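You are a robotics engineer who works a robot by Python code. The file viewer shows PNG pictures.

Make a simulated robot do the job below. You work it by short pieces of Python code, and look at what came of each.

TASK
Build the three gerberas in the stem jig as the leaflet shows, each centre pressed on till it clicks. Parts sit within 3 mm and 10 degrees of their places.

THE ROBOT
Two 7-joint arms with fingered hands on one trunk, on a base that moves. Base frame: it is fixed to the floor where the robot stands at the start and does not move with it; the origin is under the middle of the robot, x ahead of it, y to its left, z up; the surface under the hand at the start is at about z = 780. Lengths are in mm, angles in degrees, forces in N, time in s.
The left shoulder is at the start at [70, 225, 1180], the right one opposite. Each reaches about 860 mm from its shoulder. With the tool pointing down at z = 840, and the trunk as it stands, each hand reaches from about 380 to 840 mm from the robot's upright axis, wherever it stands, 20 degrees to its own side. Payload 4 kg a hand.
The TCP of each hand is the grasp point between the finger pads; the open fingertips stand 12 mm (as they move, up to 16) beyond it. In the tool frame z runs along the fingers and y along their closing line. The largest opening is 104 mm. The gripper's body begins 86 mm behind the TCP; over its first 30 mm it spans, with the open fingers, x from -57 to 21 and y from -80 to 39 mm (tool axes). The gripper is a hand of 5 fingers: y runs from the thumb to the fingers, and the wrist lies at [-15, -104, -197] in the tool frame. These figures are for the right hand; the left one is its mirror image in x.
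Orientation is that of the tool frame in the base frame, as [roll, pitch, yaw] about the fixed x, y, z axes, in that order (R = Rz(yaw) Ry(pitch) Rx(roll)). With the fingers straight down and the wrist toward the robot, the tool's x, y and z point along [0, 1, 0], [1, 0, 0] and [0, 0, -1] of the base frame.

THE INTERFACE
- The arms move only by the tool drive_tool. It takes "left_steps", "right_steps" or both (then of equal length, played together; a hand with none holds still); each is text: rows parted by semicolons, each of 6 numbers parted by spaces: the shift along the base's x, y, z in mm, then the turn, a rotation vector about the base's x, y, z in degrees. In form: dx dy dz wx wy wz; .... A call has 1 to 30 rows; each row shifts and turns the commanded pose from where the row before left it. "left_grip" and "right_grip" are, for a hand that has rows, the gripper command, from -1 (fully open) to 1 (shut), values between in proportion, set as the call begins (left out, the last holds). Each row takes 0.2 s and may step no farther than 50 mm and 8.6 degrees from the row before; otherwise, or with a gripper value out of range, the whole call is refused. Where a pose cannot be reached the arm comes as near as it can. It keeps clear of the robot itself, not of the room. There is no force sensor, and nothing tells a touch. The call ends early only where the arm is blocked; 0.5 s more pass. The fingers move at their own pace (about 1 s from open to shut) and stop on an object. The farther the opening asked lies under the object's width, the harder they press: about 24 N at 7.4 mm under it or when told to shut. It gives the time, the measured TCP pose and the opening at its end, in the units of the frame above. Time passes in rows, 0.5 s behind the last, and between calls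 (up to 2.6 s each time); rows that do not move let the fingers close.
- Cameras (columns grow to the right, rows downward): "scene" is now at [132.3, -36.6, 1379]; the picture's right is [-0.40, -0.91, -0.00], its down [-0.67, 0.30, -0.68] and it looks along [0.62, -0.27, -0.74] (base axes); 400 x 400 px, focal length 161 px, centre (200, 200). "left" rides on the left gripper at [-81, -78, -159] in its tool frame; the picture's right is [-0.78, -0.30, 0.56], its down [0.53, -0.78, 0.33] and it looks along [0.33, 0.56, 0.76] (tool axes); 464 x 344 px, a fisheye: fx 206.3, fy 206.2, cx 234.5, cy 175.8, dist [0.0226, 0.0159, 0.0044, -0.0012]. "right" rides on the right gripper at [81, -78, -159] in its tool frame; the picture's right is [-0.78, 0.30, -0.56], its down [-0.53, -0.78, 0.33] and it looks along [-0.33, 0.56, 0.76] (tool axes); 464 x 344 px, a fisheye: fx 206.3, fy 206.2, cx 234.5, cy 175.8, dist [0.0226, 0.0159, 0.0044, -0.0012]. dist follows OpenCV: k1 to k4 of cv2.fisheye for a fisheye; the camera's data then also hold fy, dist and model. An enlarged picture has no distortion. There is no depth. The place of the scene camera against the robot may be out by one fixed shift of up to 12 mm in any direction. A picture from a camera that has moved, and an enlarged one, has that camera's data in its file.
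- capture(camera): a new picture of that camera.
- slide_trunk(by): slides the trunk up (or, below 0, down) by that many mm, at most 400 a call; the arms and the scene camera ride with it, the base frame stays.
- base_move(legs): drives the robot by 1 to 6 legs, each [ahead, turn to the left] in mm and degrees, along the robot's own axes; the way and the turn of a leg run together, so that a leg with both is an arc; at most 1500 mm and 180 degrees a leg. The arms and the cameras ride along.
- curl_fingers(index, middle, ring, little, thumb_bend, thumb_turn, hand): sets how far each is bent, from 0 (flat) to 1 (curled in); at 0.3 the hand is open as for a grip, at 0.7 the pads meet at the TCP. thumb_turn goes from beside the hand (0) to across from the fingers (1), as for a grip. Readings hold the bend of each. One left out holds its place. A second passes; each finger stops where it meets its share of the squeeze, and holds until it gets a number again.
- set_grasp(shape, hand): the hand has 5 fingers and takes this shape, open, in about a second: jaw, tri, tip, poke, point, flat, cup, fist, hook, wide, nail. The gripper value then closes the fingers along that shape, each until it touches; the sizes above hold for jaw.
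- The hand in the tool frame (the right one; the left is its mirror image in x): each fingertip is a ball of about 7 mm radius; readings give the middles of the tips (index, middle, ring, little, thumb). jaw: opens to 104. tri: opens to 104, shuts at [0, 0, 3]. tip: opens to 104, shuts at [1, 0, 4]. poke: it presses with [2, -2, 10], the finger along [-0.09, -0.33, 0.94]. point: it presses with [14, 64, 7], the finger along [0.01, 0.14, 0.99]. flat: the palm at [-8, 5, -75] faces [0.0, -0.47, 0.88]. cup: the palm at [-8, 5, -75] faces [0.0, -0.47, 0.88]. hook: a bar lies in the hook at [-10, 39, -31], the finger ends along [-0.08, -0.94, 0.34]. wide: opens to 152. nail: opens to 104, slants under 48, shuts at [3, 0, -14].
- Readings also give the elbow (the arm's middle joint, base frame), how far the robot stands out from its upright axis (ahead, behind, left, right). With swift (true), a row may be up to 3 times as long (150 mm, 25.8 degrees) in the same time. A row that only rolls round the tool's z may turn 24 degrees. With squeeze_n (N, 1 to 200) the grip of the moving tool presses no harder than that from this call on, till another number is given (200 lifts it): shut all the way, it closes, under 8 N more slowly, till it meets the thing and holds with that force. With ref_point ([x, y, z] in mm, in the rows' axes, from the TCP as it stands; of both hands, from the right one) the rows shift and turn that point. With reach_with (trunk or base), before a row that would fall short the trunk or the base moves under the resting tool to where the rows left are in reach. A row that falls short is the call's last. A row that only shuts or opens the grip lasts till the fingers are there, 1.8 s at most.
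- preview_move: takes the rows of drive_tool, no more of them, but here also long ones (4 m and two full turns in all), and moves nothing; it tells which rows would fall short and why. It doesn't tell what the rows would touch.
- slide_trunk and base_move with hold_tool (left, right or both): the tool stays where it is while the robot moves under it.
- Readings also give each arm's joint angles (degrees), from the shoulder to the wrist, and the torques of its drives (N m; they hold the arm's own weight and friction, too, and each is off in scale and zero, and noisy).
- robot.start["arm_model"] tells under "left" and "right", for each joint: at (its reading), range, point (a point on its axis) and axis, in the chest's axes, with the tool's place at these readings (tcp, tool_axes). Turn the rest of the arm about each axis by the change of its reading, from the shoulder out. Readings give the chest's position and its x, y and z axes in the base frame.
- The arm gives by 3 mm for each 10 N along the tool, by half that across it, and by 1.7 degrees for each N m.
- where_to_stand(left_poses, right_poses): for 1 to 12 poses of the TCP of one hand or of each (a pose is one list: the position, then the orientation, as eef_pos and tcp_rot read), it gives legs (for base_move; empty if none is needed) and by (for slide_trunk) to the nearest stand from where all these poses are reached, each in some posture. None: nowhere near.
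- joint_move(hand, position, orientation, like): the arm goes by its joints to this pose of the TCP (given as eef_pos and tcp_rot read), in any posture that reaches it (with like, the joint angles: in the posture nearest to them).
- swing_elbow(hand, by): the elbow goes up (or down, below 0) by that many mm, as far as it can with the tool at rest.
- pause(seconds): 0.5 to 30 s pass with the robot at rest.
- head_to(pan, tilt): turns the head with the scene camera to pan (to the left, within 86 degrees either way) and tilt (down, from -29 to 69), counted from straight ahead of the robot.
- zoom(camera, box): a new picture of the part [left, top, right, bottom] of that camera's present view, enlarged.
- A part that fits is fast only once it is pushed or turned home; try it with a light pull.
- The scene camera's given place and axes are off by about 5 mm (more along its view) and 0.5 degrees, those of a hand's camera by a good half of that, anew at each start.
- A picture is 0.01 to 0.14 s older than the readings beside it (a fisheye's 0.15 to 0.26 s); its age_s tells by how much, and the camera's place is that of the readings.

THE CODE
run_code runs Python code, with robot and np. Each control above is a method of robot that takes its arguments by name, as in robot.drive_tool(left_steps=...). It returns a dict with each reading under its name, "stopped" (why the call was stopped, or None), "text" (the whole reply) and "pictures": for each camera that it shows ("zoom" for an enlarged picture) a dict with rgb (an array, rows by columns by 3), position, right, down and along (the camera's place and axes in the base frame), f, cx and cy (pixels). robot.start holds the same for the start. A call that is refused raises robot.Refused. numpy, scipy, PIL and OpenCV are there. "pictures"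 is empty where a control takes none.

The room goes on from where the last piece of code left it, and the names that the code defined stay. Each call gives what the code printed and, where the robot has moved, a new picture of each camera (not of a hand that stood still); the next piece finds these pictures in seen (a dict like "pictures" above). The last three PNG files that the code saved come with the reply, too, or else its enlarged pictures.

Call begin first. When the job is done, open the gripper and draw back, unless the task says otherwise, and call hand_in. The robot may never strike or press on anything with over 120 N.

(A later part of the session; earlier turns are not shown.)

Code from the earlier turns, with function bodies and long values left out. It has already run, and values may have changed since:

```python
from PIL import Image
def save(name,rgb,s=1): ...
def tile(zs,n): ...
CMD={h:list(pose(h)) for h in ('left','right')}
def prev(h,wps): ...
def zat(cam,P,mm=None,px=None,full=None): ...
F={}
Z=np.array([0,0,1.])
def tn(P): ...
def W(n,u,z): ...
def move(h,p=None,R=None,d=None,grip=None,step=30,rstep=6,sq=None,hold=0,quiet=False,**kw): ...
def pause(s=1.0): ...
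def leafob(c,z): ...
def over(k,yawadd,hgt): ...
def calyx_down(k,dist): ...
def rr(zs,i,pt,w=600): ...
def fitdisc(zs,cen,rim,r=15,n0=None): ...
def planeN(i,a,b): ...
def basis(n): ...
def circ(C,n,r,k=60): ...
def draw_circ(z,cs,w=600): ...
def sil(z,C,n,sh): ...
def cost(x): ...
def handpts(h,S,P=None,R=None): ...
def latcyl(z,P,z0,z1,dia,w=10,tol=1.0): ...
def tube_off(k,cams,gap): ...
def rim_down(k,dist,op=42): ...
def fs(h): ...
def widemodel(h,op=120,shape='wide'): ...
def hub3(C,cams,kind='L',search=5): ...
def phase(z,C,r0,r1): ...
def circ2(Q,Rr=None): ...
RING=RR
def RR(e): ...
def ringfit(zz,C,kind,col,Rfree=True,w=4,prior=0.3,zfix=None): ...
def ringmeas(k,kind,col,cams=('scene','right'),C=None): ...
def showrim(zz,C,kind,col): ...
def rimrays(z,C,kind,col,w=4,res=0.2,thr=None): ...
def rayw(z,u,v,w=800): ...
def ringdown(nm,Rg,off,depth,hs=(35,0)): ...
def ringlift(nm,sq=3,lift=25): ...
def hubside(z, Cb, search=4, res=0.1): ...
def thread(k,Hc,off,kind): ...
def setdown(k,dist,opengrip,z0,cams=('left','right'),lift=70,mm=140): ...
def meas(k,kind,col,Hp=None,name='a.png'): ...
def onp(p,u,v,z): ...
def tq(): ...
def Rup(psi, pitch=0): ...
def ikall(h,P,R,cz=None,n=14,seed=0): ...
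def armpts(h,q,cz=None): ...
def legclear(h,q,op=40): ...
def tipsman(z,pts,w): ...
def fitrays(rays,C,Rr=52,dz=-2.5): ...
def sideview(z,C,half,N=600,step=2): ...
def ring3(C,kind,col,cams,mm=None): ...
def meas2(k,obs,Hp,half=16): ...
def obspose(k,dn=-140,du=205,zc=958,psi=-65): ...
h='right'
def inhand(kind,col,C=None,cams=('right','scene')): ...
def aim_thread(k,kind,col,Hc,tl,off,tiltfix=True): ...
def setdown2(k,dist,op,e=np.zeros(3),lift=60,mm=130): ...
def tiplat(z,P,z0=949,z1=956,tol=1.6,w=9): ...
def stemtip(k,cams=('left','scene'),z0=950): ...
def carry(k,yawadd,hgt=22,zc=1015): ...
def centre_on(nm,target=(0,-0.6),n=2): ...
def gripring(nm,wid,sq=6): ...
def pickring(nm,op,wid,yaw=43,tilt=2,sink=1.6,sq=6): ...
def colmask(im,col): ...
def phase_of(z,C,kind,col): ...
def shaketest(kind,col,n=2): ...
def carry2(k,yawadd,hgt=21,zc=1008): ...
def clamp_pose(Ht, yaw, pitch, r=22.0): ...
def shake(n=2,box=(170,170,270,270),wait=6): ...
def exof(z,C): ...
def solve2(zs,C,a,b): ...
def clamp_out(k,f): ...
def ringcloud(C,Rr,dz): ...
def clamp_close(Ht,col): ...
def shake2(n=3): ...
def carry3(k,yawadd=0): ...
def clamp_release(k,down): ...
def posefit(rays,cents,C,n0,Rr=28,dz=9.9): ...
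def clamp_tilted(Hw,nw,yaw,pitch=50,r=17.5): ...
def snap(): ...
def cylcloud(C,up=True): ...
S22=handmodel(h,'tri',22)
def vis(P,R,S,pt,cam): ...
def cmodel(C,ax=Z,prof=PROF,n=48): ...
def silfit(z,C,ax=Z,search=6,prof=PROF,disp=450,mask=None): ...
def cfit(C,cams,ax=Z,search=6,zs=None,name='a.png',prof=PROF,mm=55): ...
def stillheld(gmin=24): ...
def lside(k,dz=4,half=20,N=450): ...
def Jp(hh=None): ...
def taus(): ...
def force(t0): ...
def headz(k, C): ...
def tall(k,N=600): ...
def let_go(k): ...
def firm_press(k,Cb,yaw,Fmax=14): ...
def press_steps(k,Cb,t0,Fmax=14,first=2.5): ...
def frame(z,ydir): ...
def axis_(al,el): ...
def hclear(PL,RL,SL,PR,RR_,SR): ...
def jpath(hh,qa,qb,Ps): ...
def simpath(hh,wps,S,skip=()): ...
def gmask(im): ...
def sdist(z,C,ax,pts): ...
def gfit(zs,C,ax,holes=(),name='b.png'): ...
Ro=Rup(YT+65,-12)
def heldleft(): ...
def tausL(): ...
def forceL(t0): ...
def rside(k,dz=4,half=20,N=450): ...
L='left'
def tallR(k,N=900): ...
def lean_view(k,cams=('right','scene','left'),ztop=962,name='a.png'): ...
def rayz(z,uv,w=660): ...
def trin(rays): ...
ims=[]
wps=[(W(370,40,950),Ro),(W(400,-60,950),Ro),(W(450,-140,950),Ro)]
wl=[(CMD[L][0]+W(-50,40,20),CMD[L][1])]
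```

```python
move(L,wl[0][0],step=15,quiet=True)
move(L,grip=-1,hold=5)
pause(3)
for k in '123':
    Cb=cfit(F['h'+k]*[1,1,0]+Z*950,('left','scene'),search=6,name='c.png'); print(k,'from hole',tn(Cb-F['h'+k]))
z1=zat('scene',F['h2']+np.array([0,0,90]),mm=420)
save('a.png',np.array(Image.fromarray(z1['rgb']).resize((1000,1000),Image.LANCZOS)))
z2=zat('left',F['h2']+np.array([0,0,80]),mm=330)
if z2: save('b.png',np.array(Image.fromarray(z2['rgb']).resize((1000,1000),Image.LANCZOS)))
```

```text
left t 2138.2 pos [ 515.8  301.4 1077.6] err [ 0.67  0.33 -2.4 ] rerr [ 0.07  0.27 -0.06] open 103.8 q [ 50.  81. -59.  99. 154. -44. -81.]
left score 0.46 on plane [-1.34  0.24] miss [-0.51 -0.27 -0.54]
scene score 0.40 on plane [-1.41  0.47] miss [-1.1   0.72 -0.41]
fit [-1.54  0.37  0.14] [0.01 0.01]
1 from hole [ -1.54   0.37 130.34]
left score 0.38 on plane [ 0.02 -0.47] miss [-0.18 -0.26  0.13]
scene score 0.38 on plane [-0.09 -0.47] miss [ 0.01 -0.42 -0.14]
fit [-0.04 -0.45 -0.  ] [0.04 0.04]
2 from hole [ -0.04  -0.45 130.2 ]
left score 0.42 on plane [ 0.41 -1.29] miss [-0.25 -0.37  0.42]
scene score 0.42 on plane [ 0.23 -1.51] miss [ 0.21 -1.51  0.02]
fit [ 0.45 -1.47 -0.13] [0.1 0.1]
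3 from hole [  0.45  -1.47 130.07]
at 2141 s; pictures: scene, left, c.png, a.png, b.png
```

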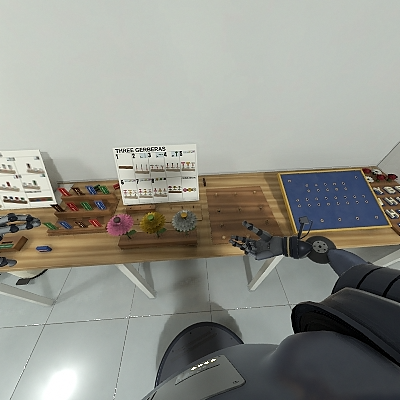

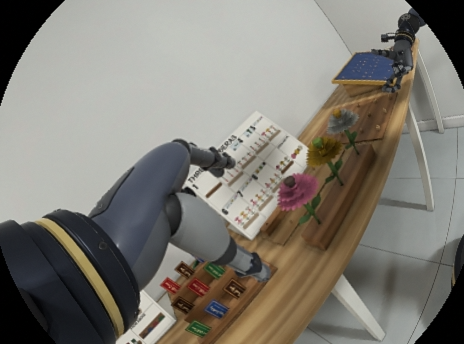

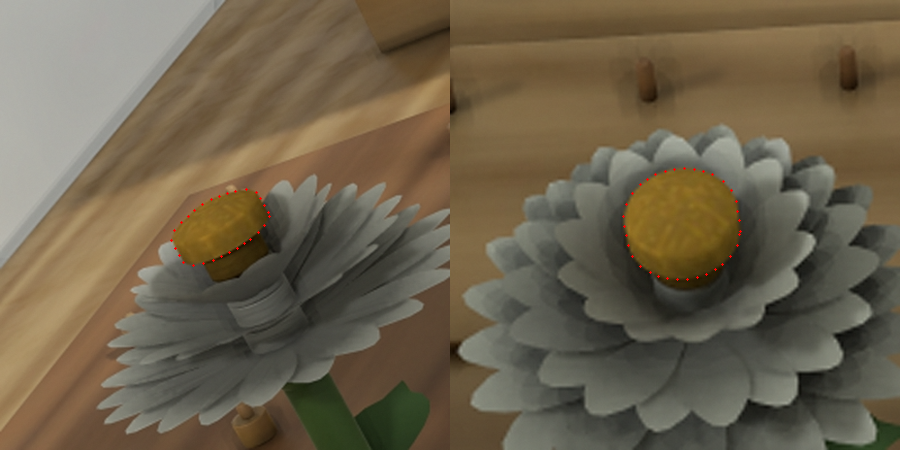

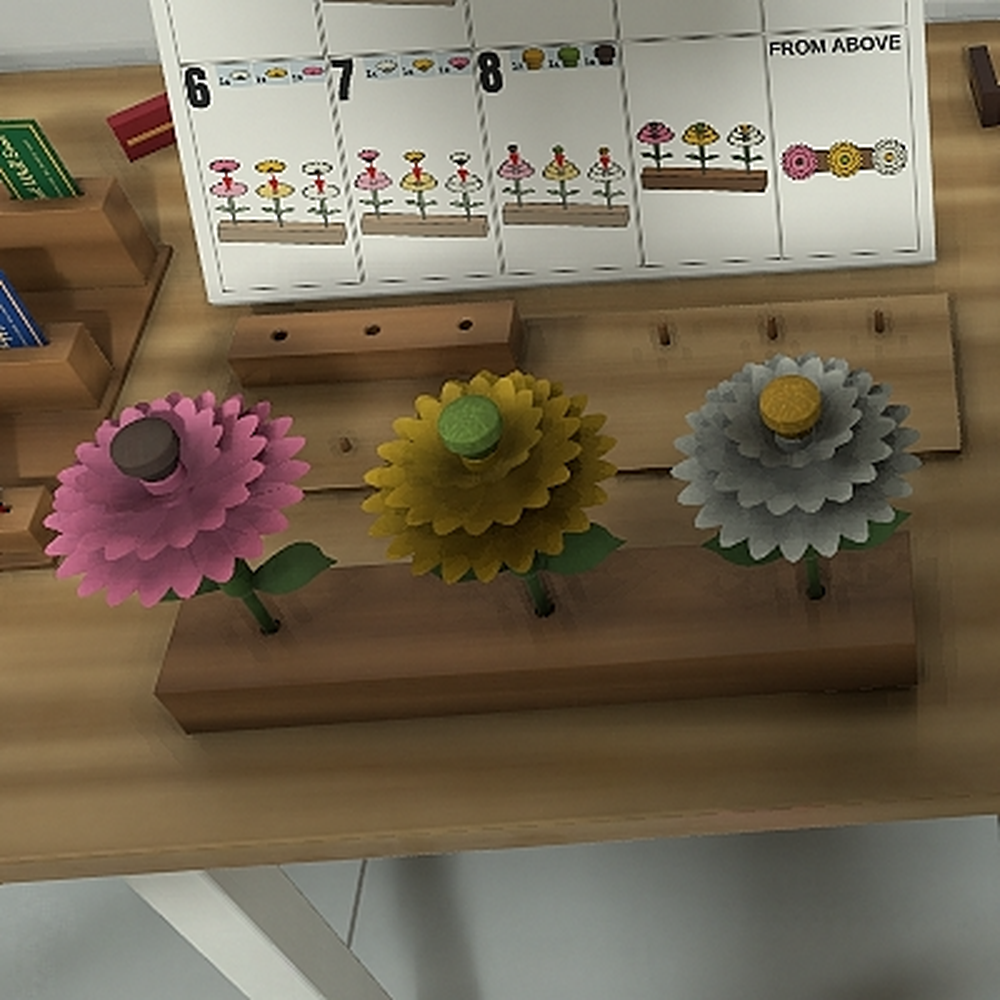

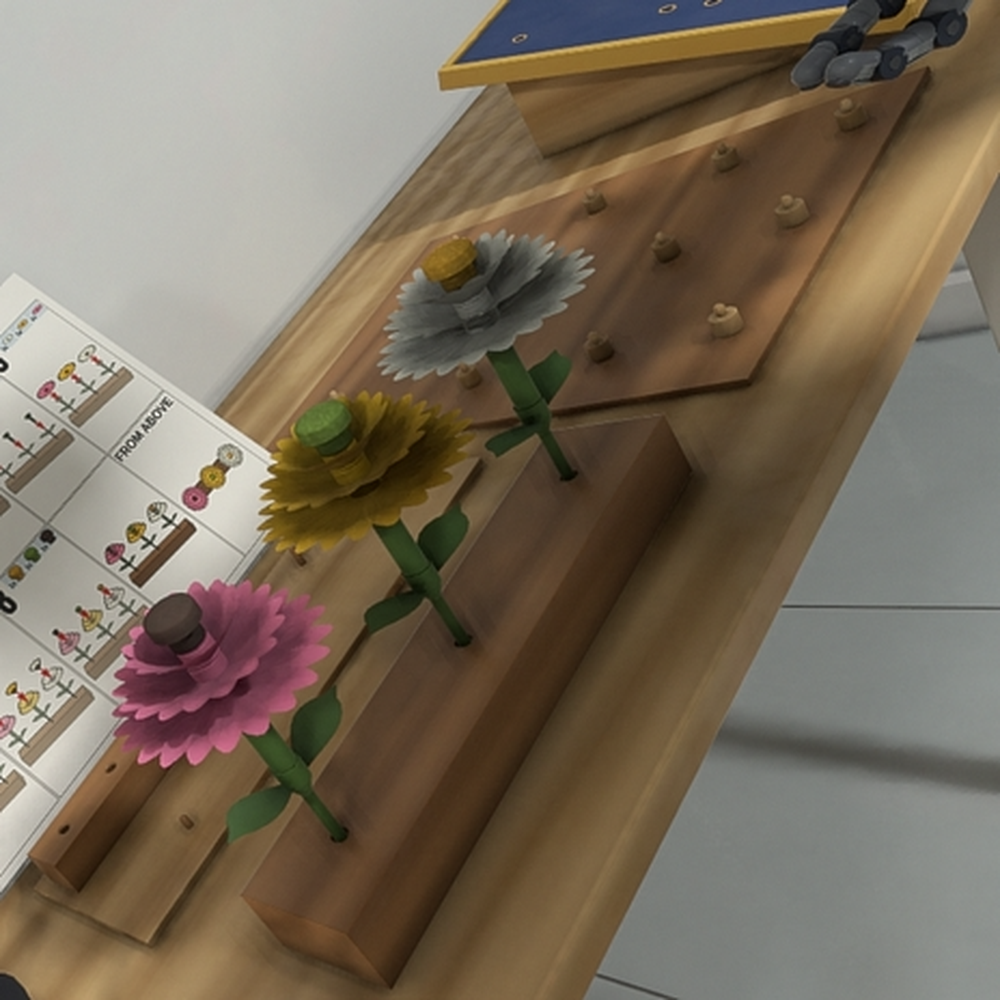

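Request:
hand_in()

```text
Handed in.
```

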